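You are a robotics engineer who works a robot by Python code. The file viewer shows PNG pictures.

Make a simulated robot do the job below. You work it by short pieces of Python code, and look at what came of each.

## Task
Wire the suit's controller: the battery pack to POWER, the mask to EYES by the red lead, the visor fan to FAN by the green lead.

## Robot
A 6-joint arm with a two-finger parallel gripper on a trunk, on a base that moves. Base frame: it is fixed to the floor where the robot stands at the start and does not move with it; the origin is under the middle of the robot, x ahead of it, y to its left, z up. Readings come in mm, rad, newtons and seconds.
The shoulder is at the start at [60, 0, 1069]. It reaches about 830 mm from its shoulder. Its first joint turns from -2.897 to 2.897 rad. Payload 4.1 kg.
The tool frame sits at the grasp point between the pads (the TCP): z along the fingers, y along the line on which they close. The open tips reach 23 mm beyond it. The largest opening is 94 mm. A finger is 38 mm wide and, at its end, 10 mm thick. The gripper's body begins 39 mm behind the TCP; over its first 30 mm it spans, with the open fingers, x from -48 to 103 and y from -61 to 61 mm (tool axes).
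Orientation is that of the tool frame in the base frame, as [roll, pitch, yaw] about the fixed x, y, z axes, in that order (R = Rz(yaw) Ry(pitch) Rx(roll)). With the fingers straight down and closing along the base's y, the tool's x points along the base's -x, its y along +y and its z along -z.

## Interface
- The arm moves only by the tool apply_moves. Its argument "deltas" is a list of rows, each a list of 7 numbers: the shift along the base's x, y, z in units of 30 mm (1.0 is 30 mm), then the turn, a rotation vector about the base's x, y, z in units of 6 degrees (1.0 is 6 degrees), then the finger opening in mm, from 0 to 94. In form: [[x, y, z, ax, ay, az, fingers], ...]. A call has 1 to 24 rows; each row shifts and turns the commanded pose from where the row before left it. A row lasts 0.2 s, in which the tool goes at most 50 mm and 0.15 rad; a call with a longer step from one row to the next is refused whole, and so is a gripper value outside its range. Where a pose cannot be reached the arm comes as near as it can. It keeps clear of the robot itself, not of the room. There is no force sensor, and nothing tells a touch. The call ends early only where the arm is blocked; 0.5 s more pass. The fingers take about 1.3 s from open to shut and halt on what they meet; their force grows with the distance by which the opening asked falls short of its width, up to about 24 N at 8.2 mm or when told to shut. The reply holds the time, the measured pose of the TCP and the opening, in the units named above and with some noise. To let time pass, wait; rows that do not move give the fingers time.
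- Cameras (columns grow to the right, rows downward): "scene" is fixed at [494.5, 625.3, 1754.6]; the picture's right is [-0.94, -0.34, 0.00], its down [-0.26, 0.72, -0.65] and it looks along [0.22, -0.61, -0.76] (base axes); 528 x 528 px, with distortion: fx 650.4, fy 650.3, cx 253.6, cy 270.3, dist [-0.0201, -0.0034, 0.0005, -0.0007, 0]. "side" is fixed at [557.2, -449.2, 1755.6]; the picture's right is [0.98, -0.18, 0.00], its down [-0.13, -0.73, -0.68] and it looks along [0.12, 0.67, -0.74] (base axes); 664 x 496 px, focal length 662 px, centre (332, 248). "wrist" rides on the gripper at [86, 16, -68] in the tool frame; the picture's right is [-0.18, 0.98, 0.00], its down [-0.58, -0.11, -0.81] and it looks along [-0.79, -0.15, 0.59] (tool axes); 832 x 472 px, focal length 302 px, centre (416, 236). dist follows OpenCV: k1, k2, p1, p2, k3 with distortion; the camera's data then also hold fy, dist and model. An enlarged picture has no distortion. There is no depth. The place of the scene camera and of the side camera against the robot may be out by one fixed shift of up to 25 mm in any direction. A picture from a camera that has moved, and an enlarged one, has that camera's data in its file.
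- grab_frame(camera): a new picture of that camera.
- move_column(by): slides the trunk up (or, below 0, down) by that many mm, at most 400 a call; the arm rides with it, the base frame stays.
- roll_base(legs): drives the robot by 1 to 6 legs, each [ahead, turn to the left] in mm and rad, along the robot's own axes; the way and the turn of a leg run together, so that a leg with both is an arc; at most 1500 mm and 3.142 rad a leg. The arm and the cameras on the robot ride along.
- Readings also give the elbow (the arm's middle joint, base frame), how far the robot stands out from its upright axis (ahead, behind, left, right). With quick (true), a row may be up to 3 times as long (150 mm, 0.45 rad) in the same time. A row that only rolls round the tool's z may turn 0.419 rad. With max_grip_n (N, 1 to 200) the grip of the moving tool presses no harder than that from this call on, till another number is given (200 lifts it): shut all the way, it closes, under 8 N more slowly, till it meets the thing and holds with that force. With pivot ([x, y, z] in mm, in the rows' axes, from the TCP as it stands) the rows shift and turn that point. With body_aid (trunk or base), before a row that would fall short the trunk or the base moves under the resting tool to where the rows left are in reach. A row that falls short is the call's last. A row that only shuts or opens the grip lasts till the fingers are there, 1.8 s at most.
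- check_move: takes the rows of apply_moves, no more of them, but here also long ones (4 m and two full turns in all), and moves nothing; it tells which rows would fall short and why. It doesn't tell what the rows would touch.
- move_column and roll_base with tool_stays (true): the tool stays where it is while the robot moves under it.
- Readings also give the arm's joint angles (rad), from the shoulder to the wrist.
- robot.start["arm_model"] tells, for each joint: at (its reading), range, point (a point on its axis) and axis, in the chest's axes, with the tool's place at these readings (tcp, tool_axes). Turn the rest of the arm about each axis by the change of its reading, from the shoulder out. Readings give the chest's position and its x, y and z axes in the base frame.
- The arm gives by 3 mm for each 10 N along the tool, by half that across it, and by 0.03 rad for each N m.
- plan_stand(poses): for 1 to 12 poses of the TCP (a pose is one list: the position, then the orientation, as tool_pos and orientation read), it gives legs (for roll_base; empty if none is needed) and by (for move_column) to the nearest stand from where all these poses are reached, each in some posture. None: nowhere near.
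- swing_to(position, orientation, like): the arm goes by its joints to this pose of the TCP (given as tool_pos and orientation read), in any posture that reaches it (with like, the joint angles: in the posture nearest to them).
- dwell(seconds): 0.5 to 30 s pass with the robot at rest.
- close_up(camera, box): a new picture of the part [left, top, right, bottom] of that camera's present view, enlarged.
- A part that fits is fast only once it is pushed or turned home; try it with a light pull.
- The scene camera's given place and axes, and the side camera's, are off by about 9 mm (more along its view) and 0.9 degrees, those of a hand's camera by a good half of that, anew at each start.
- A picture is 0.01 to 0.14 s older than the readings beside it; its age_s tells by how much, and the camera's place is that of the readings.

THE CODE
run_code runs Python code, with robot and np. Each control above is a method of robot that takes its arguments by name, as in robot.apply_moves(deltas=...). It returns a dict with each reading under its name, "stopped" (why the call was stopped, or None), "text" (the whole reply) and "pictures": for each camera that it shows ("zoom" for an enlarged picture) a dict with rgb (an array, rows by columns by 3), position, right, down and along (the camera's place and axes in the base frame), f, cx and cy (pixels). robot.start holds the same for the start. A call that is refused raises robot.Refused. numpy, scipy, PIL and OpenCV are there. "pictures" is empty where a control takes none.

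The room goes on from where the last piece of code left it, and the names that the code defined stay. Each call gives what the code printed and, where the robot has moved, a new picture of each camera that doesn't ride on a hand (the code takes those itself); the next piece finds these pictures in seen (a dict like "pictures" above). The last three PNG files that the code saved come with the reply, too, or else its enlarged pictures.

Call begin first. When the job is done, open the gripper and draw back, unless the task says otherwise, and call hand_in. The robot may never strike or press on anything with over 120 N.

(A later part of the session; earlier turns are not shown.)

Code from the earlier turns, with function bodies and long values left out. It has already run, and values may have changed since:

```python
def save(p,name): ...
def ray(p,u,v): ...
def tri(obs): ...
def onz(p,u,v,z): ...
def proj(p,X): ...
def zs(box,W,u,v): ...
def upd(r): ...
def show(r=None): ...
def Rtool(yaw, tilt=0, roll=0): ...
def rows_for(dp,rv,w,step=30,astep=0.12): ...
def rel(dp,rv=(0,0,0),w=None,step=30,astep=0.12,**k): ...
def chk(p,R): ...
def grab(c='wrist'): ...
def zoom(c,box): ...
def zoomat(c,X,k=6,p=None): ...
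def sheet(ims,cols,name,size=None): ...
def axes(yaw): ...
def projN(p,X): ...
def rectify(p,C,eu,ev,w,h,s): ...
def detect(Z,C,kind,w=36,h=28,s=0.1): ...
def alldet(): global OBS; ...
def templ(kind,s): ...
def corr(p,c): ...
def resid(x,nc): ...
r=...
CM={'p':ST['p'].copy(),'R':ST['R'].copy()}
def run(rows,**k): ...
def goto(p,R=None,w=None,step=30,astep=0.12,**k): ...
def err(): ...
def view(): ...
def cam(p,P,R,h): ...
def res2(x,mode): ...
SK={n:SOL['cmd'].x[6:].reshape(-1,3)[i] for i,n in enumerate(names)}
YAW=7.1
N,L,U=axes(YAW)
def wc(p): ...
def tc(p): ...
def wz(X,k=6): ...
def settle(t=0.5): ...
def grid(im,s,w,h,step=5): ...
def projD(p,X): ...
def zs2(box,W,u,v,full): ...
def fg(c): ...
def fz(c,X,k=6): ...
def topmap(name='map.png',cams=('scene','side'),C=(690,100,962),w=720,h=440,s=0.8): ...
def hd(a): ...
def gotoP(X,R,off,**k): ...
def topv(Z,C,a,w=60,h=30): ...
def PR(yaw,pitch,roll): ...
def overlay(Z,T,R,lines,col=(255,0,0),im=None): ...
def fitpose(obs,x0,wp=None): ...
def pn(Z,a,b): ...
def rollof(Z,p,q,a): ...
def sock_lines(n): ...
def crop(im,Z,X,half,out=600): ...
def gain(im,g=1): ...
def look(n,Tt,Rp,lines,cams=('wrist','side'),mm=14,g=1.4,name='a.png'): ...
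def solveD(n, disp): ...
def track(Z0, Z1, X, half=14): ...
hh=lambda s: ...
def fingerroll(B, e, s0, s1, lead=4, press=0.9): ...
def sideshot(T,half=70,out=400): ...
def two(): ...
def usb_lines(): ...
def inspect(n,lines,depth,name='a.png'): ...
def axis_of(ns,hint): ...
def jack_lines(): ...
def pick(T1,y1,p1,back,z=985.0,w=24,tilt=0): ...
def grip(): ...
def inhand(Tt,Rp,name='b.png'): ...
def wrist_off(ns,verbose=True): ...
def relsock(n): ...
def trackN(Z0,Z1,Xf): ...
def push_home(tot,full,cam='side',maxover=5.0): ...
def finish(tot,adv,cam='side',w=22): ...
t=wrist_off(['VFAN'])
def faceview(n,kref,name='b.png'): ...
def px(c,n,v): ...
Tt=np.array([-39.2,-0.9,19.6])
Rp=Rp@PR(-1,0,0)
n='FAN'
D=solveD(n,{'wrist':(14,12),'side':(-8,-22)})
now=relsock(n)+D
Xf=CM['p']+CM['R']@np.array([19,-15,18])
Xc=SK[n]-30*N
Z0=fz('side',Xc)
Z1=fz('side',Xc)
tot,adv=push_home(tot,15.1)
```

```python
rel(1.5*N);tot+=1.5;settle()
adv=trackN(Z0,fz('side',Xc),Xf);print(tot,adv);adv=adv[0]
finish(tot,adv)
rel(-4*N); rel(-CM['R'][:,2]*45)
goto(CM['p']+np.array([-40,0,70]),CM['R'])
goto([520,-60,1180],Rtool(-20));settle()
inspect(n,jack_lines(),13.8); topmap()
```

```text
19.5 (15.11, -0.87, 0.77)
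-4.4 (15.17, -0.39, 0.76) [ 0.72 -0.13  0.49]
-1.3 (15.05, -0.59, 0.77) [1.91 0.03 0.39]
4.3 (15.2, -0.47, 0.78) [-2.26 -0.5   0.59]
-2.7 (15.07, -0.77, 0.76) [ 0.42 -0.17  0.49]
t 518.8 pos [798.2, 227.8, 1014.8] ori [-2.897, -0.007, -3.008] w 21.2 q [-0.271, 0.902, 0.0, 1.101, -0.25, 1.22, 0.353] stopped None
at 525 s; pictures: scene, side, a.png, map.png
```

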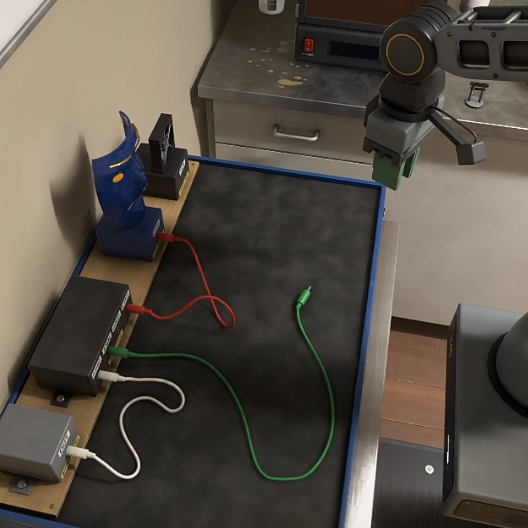

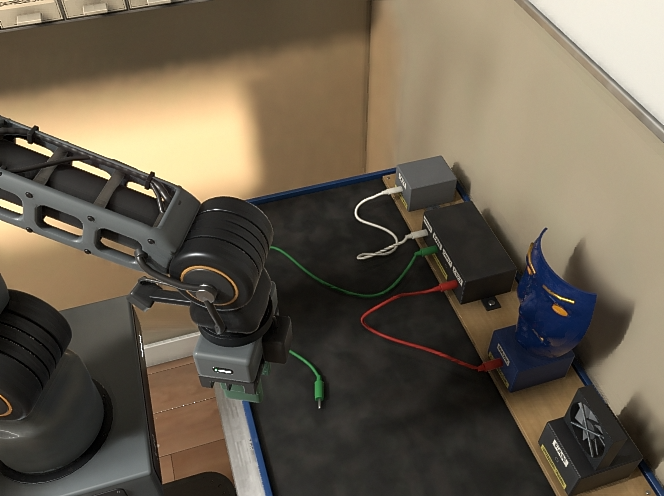

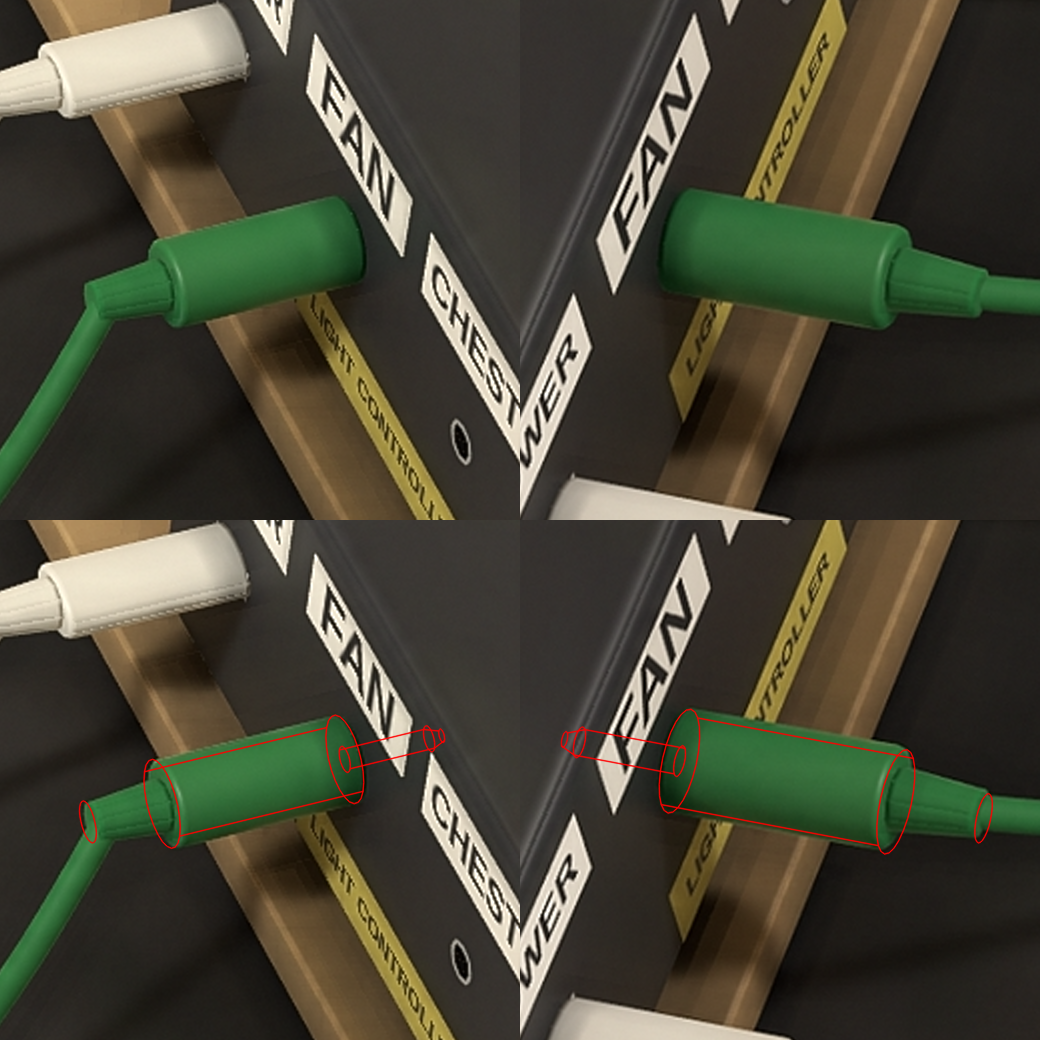

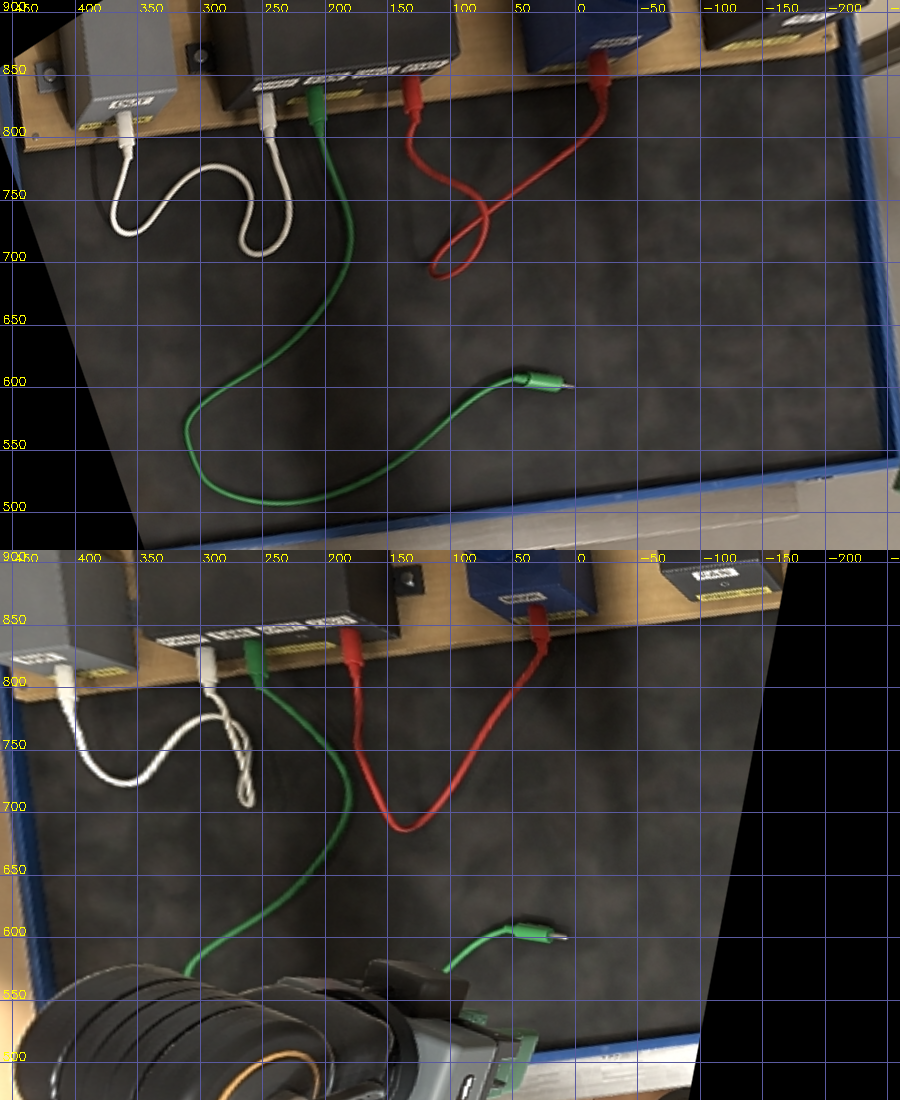

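```python
C=np.array([603.,24,966])
goto([596,26,1090],Rtool(-10),w=60)
goto([596,26,1040],Rtool(-10),w=60);settle()
Z2=wz(C,4.2)
print(chk([604,28,1020],Rtool(-100)))
goto([603,25,1060],Rtool(-100),w=30)
goto([603,25,1020],Rtool(-100),w=30);settle()
Z3=wz(C,3.6)
print(Z2['rgb'].shape if isinstance(Z2,dict) else type(Z2))
from PIL import Image
Image.fromarray(np.asarray(Z2['rgb']).astype(np.uint8)).save('a.png');Image.fromarray(np.asarray(Z3['rgb']).astype(np.uint8)).save('b.png')
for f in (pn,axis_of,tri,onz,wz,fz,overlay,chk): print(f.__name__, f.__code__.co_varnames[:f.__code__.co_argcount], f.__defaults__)
```

```text
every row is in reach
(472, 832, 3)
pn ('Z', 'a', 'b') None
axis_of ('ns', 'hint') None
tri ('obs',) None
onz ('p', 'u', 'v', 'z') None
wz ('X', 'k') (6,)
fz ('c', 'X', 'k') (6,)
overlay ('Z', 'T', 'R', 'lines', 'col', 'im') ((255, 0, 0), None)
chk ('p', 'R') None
at 532 s; pictures: scene, side, a.png, b.png
```

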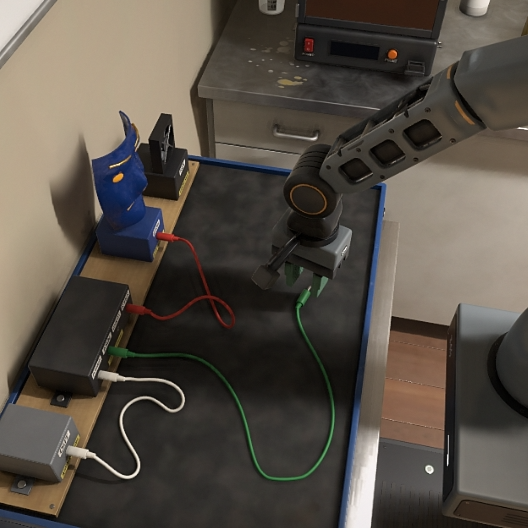

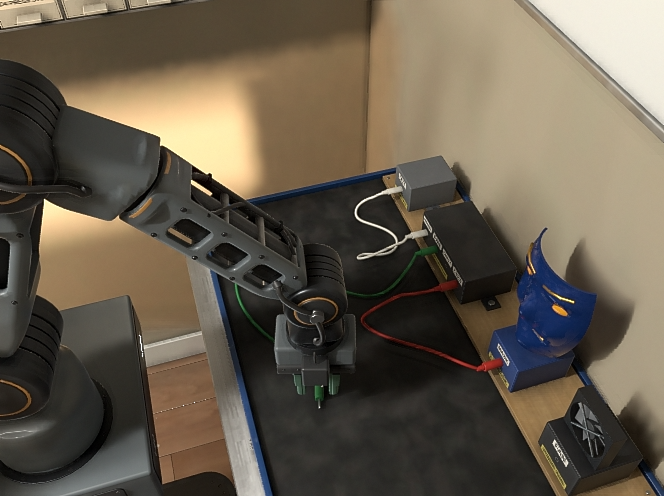

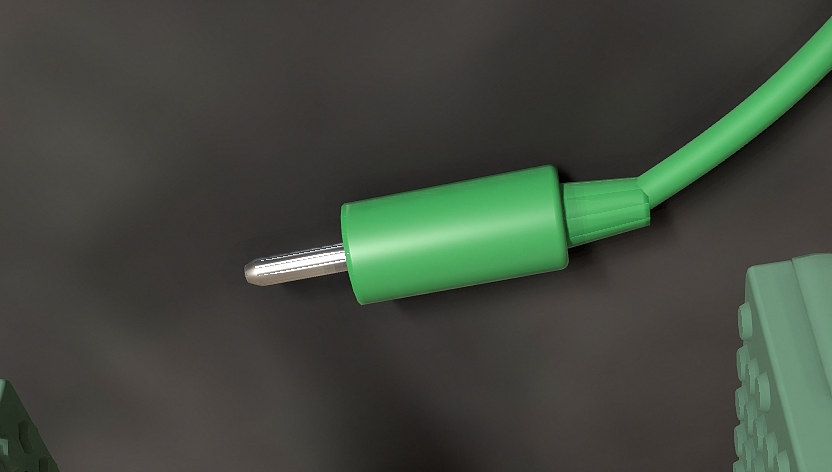

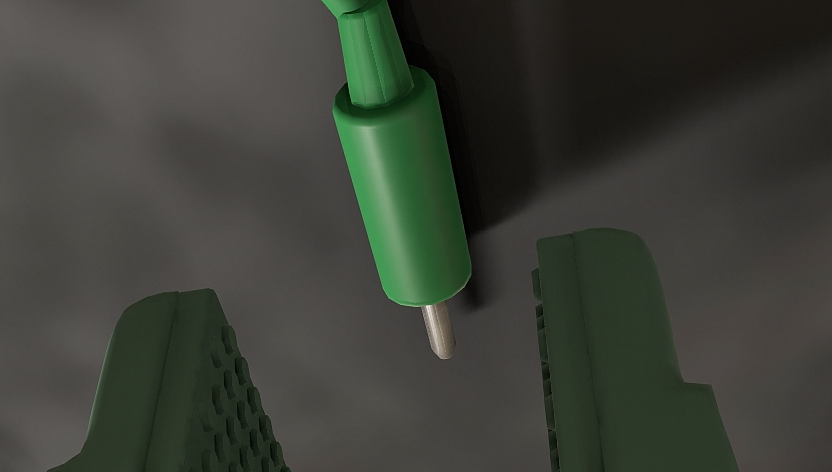

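```python
ns=[pn(Z2,(346,204),(550,165)),pn(Z2,(364,304),(564,268)),pn(Z3,(333,114),(384,290)),pn(Z3,(436,88),(471,265))]
r=axis_of(ns,hd(-100));print(r)
t=tri([(Z2,245.5,273.5),(Z3,445,355)]);print(t)
```

```text
Traceback (most recent call last):
  File "code106", line 2, in <module>
    r=axis_of(ns,hd(-100));print(r)
  File "code80", line 3, in axis_of
    a=np.linalg.svd(np.array(ns))[2][-1];a*=np.sign(a@hd(hint));y=np.degrees(np.arctan2(a[1],a[0]));p=np.degrees(np.arcsin(a[2]));print('yaw',y,'pitch',p,np.degrees(np.array(ns)@a));return a,y,p
                                                      ~~^^^^^^
  File "code25", line 2, in hd
    def hd(a): return np.array([np.cos(np.radians(a)),np.sin(np.radians(a)),0])
                      ~~~~~~~~^^^^^^^^^^^^^^^^^^^^^^^^^^^^^^^^^^^^^^^^^^^^^^^^^
ValueError: setting an array element with a sequence. The requested array has an inhomogeneous shape after 1 dimensions. The detected shape was (3,) + inhomogeneous part.
at 532 s; pictures: none, as the robot has not moved
```

```python
a1,y1,p1=axis_of(ns,-100)
t=tri([(Z2,245.5,273.5),(Z3,445,355)]);print(t)
T1=t[0] if isinstance(t,tuple) else t
ims=[np.asarray(overlay(Z,T1,PR(y1,p1,0),jack_lines())) for Z in (Z2,Z3)]
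Image.fromarray(np.vstack(ims).astype(np.uint8)).save('a.png')
```

```text
yaw -98.33030063346024 pitch -0.04446366800496118 [ 0.06 -0.08  0.18 -0.2 ]
(array([600.21,   2.87, 965.85]), [0.75, 0.75])
at 532 s; pictures: a.png
```

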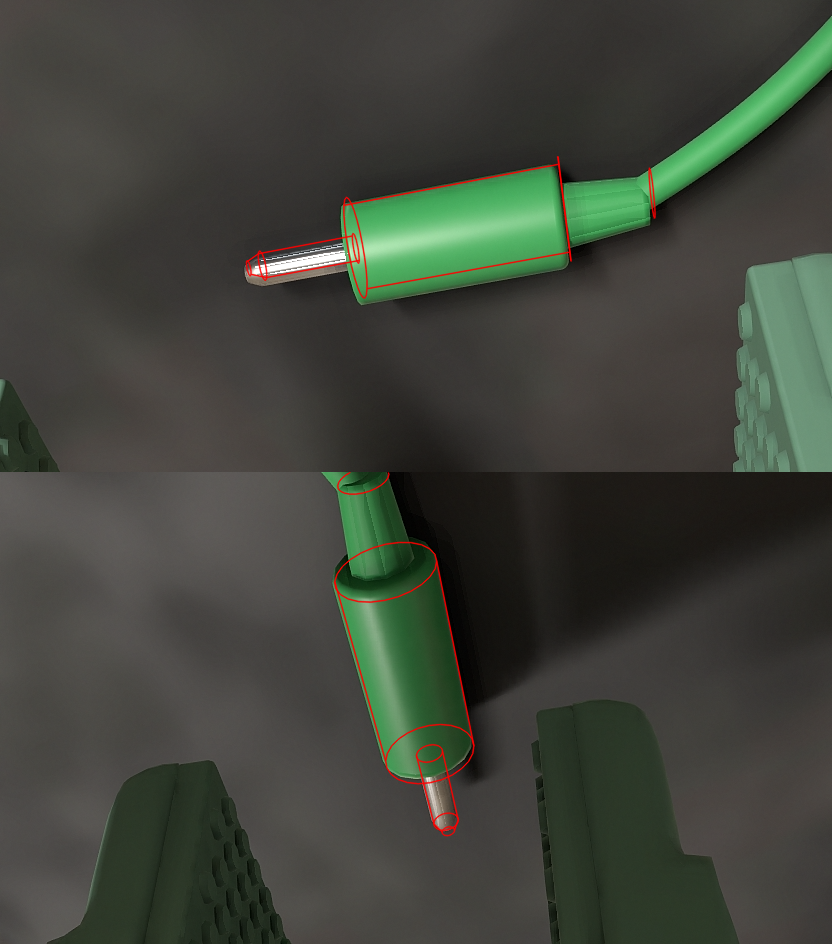

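```python
print(np.round(Rtool(0,4),3))
Rg=Rtool(y1,4)
assert Rg[:,2]@hd(y1)>0
back=46.5;zg=986.1
t=np.radians(4)
zt=(zg-T1[2]+back*np.sin(t))/np.cos(t)
pg=T1-Rg@np.array([-back,-0.55,zt]);print(pg,zt)
goto(pg+[0,0,25],Rg,w=24);settle()
goto(pg+[0,0,5],Rg,w=24,step=6)
goto(pg,Rg,w=24,step=3);settle();print(err())
Tt=CM['R'].T@(T1-CM['p']);Rp=CM['R'].T@PR(y1,p1,0);Tt[1]=-.55;print(Tt)
Za=wz(T1-25*hd(y1),3.6);Zb=fz('side',T1-25*hd(y1),6)
Image.fromarray(np.asarray(overlay(Za,T1,PR(y1,p1,0),jack_lines())).astype(np.uint8)).save('a.png');Image.fromarray(Zb['rgb'].astype(np.uint8)).save('b.png')
```

```text
[[-1.    0.    0.07]
 [ 0.    1.    0.  ]
 [-0.07  0.   -1.  ]]
[607.71  50.32 986.1 ] 23.549644803903522
(array([ 1.69, -0.12, -0.3 ]), array([ 0.15, -0.11, -0.3 ]))
[-46.5   -0.55  23.55]
at 536 s; pictures: scene, side, a.png, b.png
```

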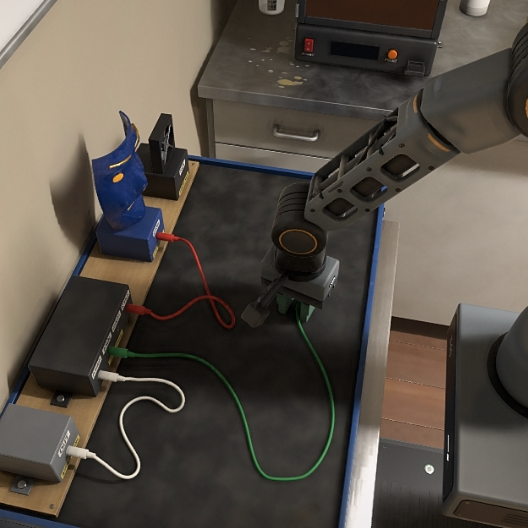

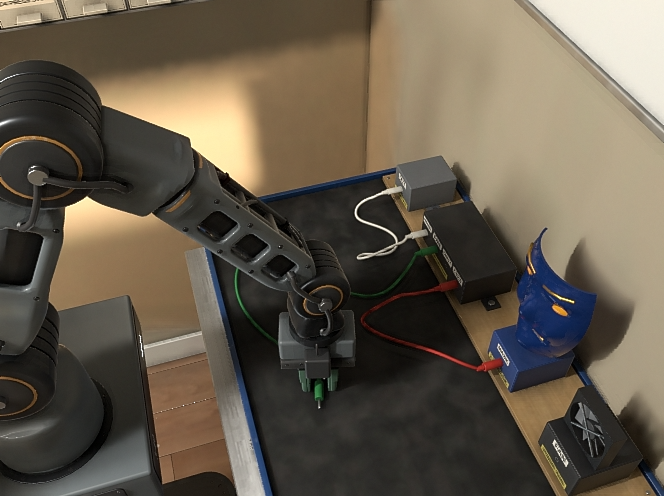

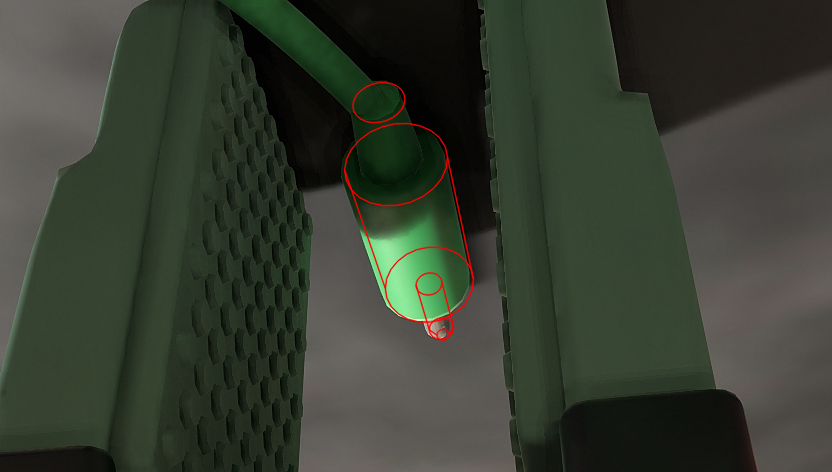

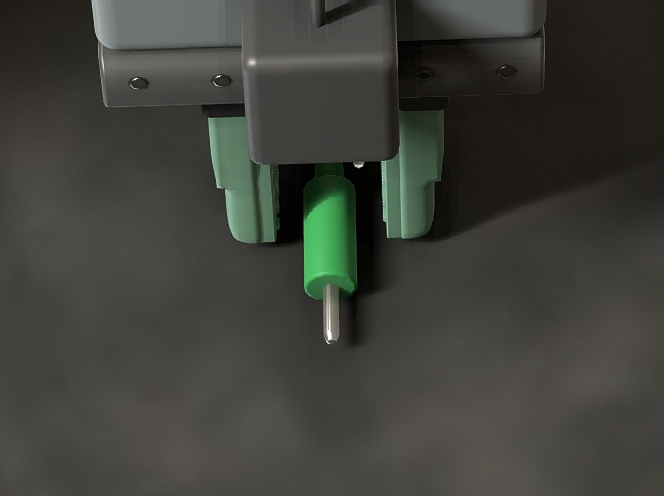

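```python
grip()
rel([0,0,15]);rel([0,0,30]);settle();show()
inhand(Tt,Rp)
```

```text
11.2
10.9
t 540.8 pos [608.3, 50.0, 1031.7] ori [3.14, 0.067, 1.42] w 10.9 q [0.075, 0.213, 0.0, 2.169, -0.096, 0.773, 1.836] stopped None
at 541 s; pictures: scene, side, b.png
```

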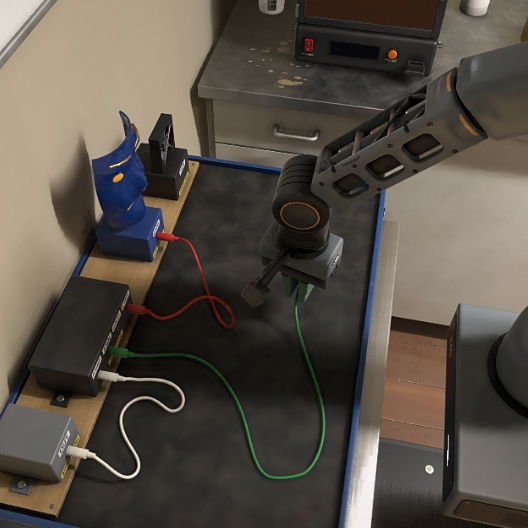

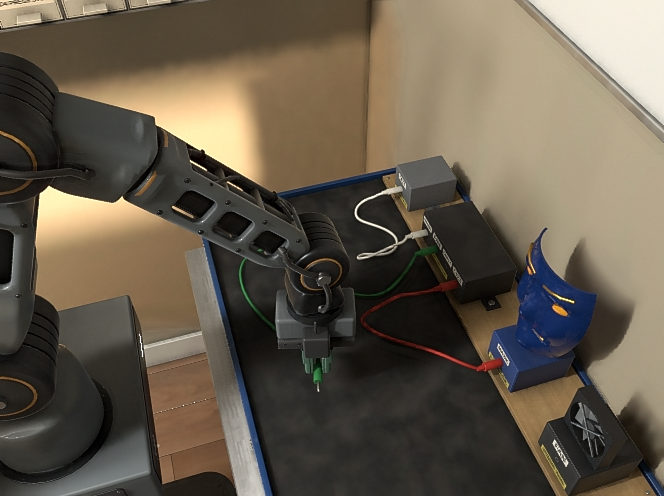

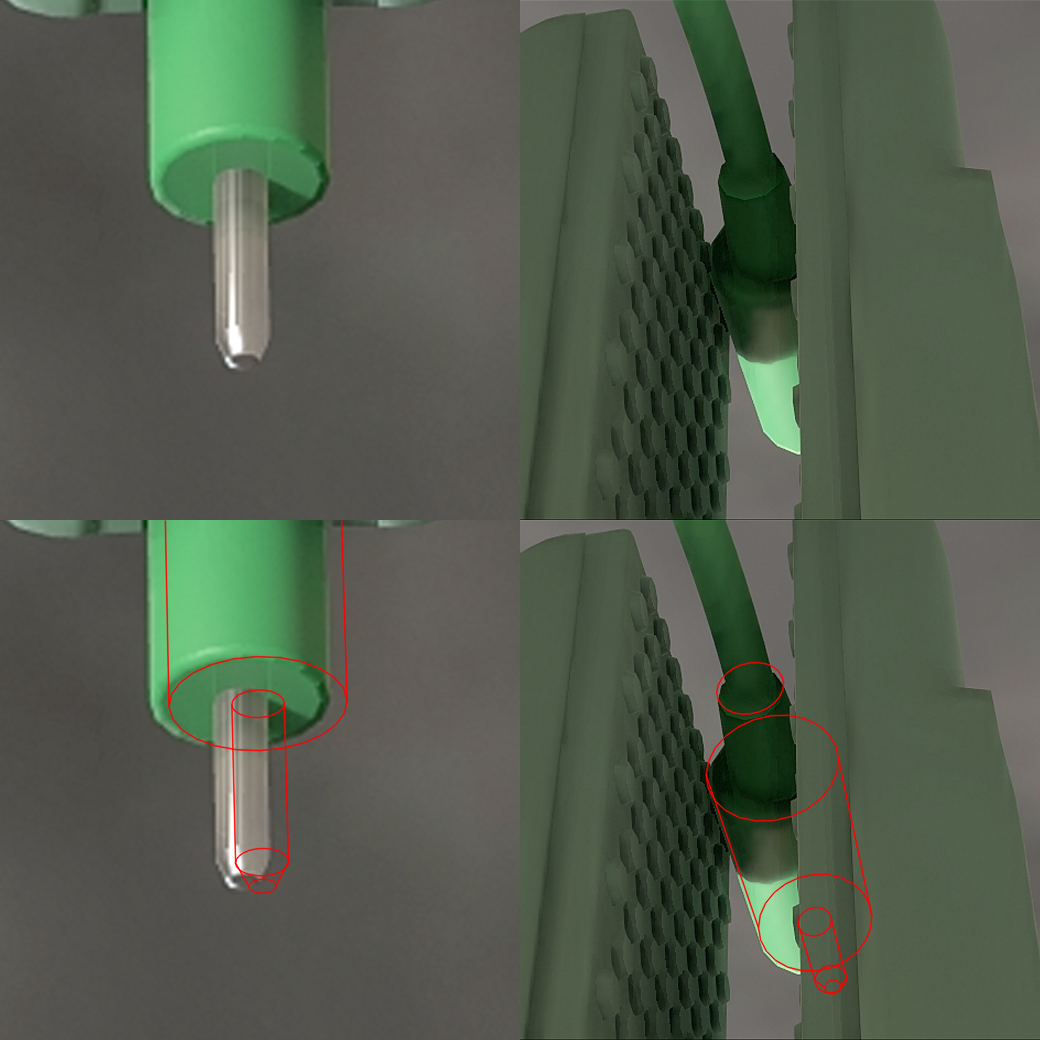

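```python
n='VFAN'
Rins=PR(YAW,0,-20)@Rp.T
pin=SK[n]+13.8*N-Rins@Tt;print(pin,chk(pin,Rins))
goto([615,-60,1050],Rtool(-75,4))
goto([650,-140,1050],Rtool(-25,4))
gotoP(SK[n]-90*N+[0,0,15],Rins,Tt);settle();show()
topmap()
```

```text
[ 833.25 -130.44 1015.07] every row is in reach
t 546.5 pos [730.2, -142.2, 1030.1] ori [-2.791, 0.066, -2.998] w 10.7 q [0.396, 0.548, 0.0, 1.695, -0.442, 0.742, -0.105] stopped None
at 547 s; pictures: scene, side, map.png
```

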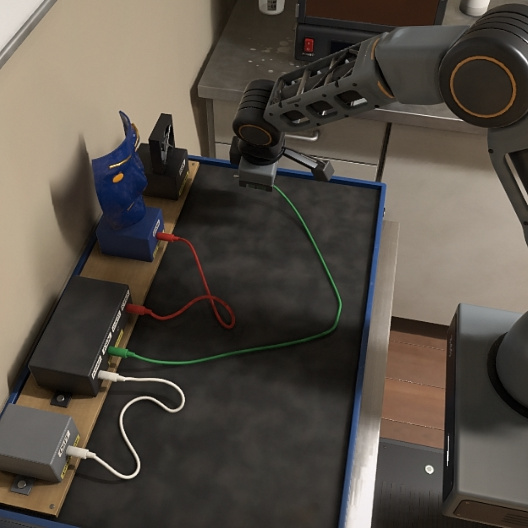

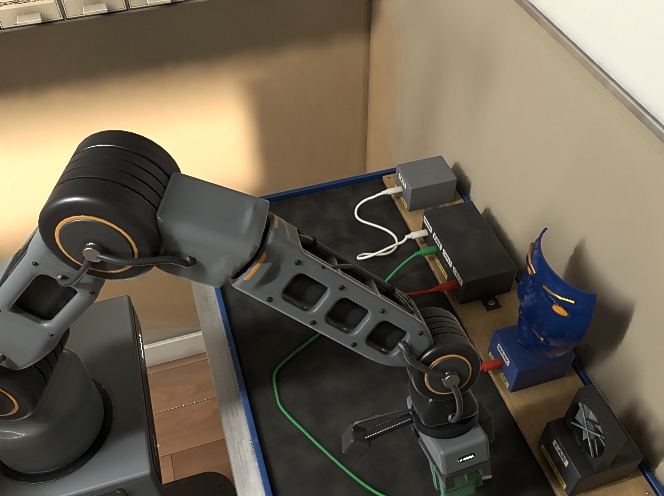

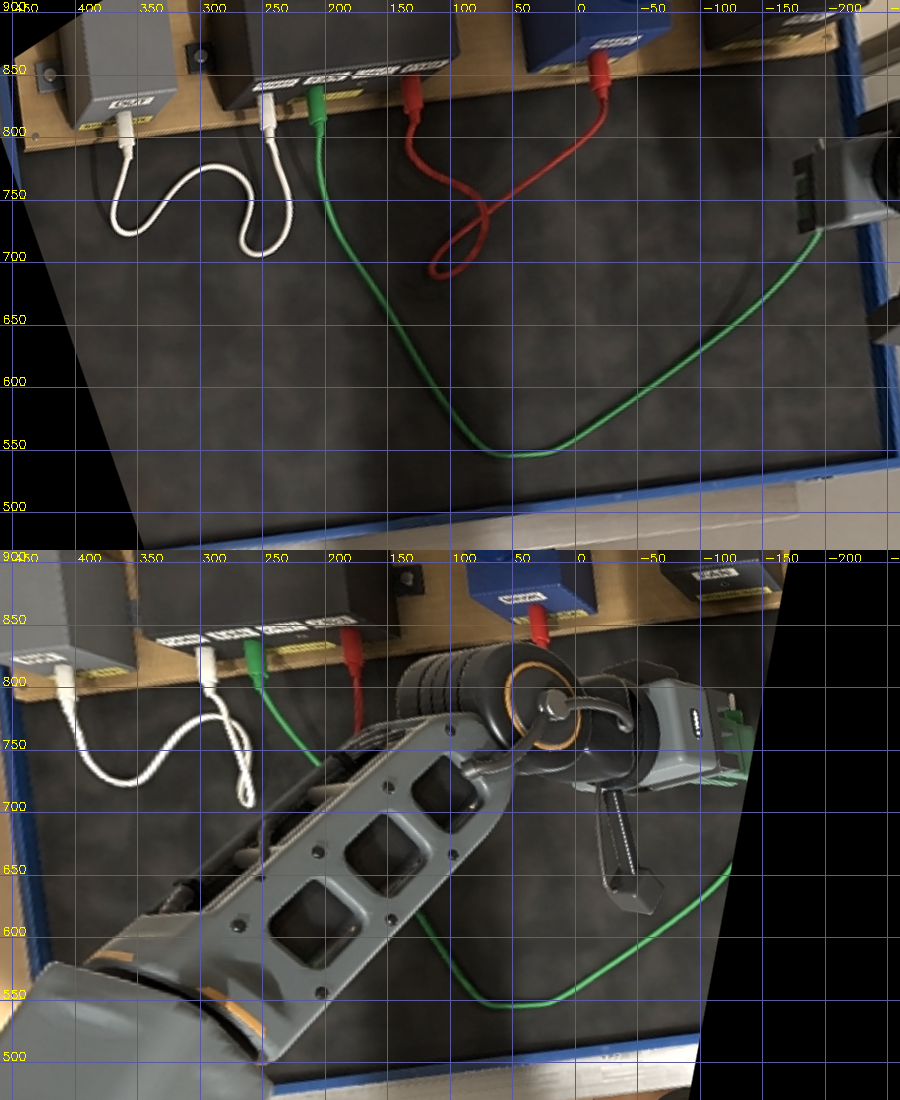

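```python
Xm=np.array([850.,-50,1100])
Za=fz('side',Xm,2.2);Zb=fz('scene',Xm,2.6)
Image.fromarray(Za['rgb'].astype(np.uint8)).save('a.png');Image.fromarray(Zb['rgb'].astype(np.uint8)).save('b.png')
```

```text
at 547 s; pictures: a.png, b.png
```

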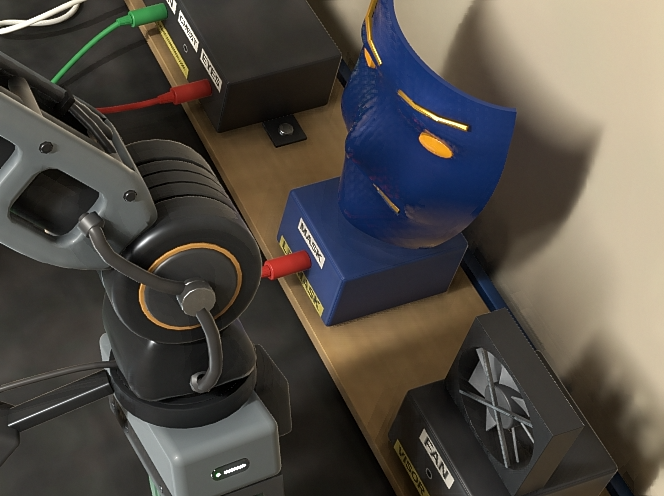

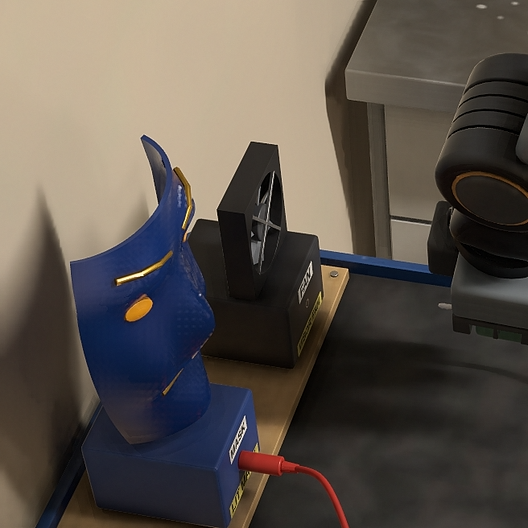

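```python
def loc(t):
    d=t[0]-SK[n];return np.round([d@N,d@L,d@U],1),t[1]
print('socket',loc(tri([(Za,429.5,473),(Zb,306.5,303)])))
print('frame top-left-front',loc(tri([(Za,476,318),(Zb,246,213)])))
print('frame top-right-front',loc(tri([(Za,554,434),(Zb,277,144)])))
print('frame bottom-left-front',loc(tri([(Za,445,384),(Zb,257,300)])))
print('mask top right corner',loc(tri([(Za,516,109),(Zb,144,135)])))
print('brow right end',loc(tri([(Za,467,128),(Zb,177,169)])))
print('nose',loc(tri([(Za,345,150),(Zb,214,320)])))
```

```text
socket (array([ 0.5,  0.3, -0. ]), [0.08, 0.08])
frame top-left-front (array([20.6, 34.7, 98.3]), [0.18, 0.18])
frame top-right-front (array([ 21.6, -33.8,  99.1]), [0.19, 0.19])
frame bottom-left-front (array([21.6, 34. , 28.2]), [0.47, 0.47])
mask top right corner (array([ 50.1,  92.3, 191.7]), [0.48, 0.48])
brow right end (array([ 31. ,  98.5, 176.5]), [0.02, 0.02])
nose (array([  2. , 144.7, 112.1]), [1.03, 1.03])
at 547 s; pictures: none, as the robot has not moved
```

```python
Rins=PR(YAW,0,-17)@Rp.T
gotoP(SK[n]-25*N,Rins,Tt,step=12);settle()
gotoP(SK[n]-4*N,Rins,Tt,step=5);settle();show()
print(relsock(n),err())
look(n,Tt,Rp,jack_lines(),cams=('wrist','side'),mm=14)
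faceview(n,1)
```

```text
t 550.5 pos [818.0, -133.4, 1016.4] ori [-2.842, 0.064, -3.004] w 10.7 q [0.353, 0.817, 0.0, 1.264, -0.323, 0.918, -0.18] stopped None
[-4.  0. -0.] (array([2.29, 0.22, 0.97]), array([-0.15,  0.18, -0.41]))
at 551 s; pictures: scene, side, a.png, b.png
```

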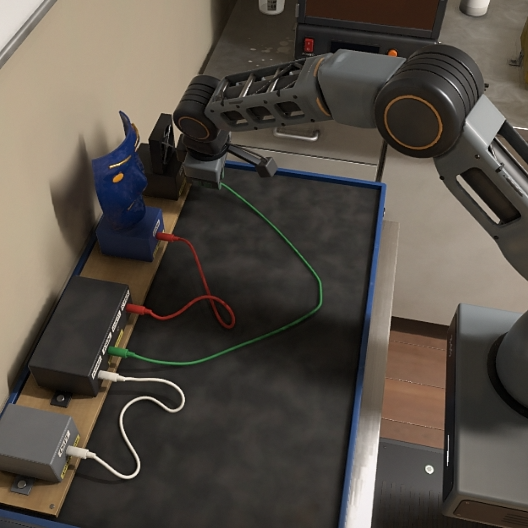

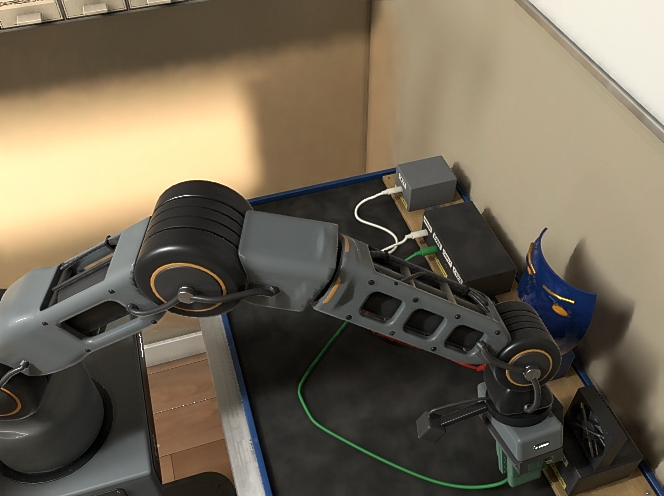

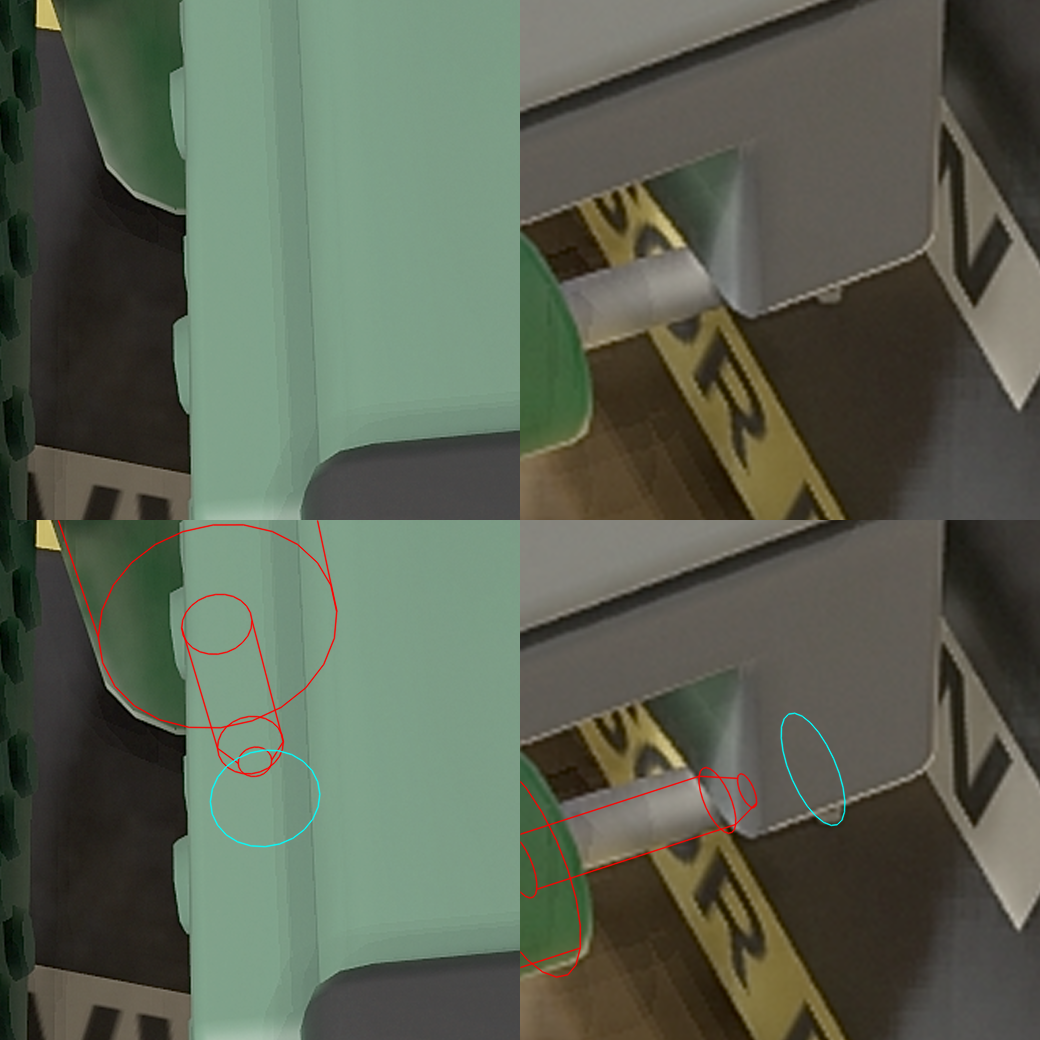

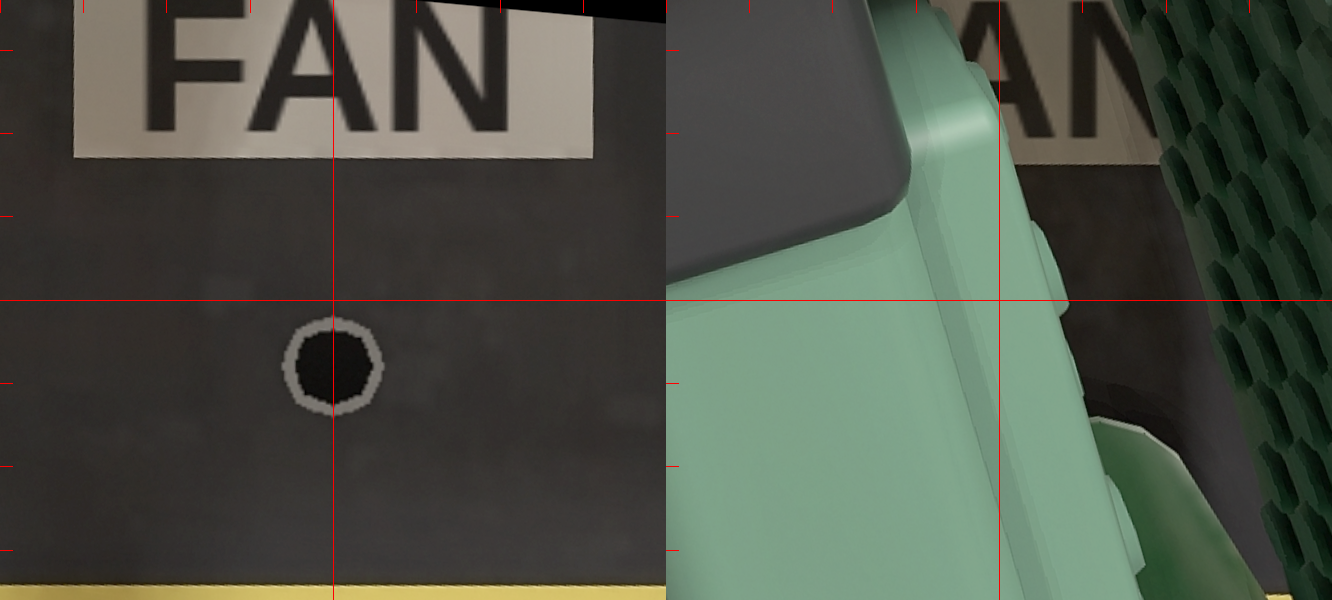

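```python
rel(-6*N)
Rins=PR(YAW,0,-23)@Rp.T
gotoP(SK[n]-10*N,Rins,Tt,step=5,astep=2);settle()
gotoP(SK[n]-4*N,Rins,Tt,step=3);settle();show()
print(relsock(n),err())
look(n,Tt,Rp,jack_lines(),cams=('wrist','side'),mm=14)
faceview(n,1)
for c in ('wrist','side'):
    print(c,[np.round(px(c,n,d),1) for d in ([1,0,0],[0,1,0],[0,0,1])])
```

```text
t 553.5 pos [816.8, -131.2, 1013.9] ori [-2.745, 0.07, -2.99] w 10.7 q [0.323, 0.799, 0.0, 1.318, -0.461, 0.873, -0.068] stopped None
[-4.  0.  0.] (array([ 1.33,  0.47, -0.75]), array([ 0.37, -0.24,  0.03]))
wrist [array([2.4, 8.8]), array([17.1,  4.6]), array([-6.5, 15.5])]
side [array([16.5, -5.3]), array([ -9.6, -16.8]), array([ 4.5, -8.2])]
at 553 s; pictures: scene, side, a.png, b.png
```

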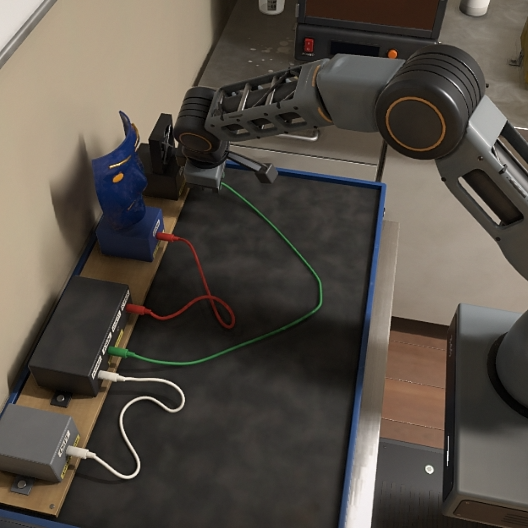

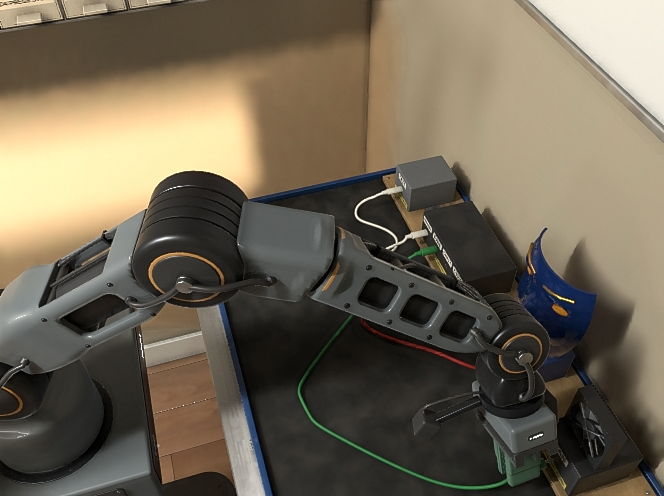

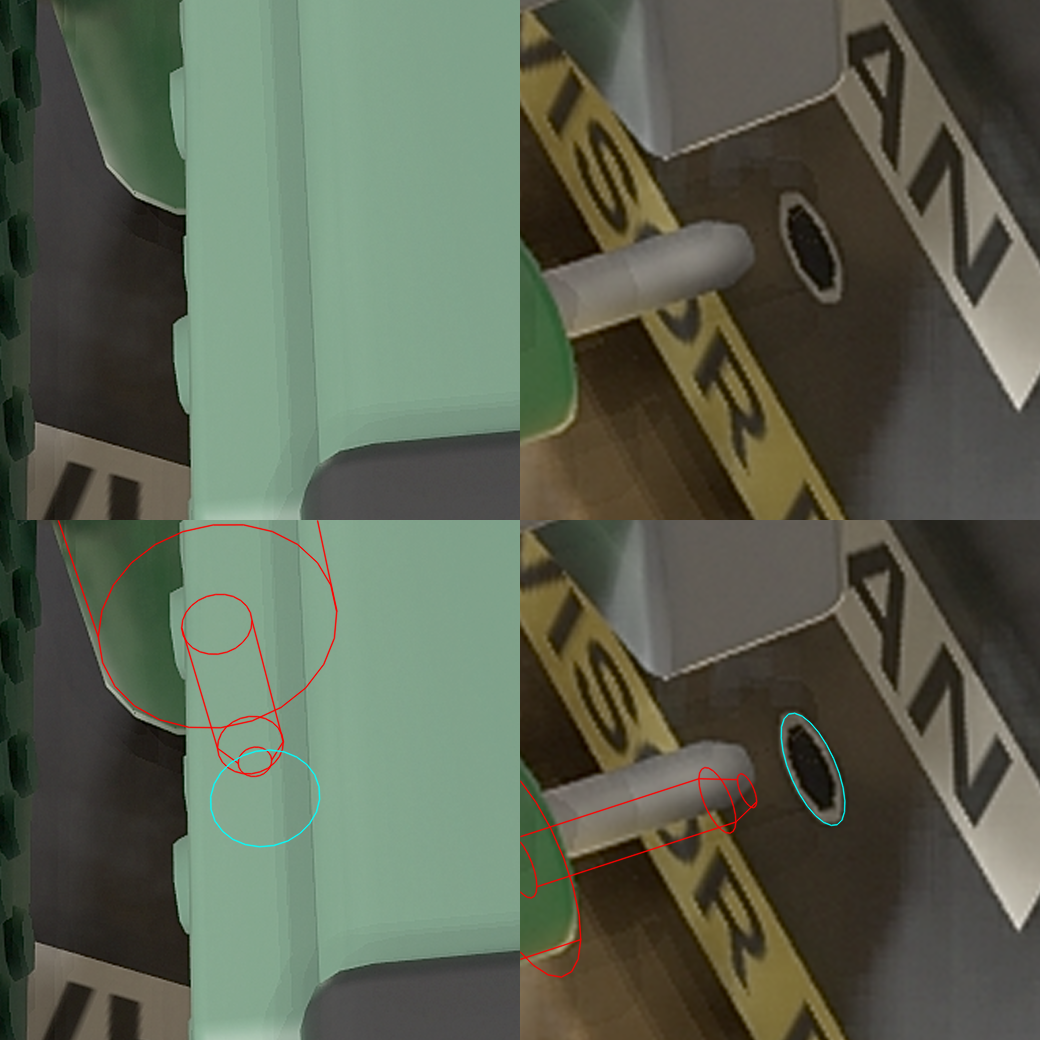

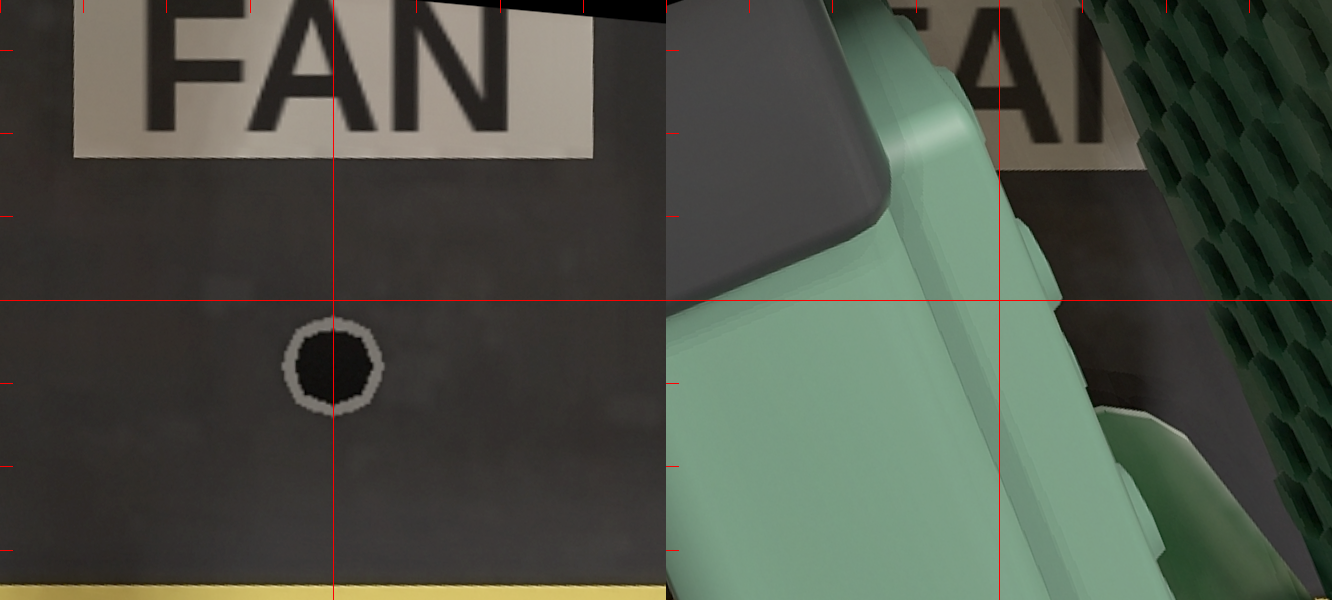

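```python
D=solveD(n,{'wrist':(13,22),'side':(-2,-25)})
now=relsock(n)+D;print(now)
rel((-1.3-now[0])*N-now[1]*L-now[2]*U);settle()
print(relsock(n),err())
look(n,Tt,Rp,jack_lines(),cams=('wrist','side'),mm=14)
faceview(n,1)
```

```text
plug is off by N,L,U [0.25 1.03 0.91] res px [-0.69 -0.95  0.25 -1.11]
[-3.75  1.03  0.91]
[-1.55 -1.03 -0.91] (array([ 0.07,  1.09, -0.04]), array([ 0.31, -0.24,  0.08]))
at 554 s; pictures: scene, side, a.png, b.png
```

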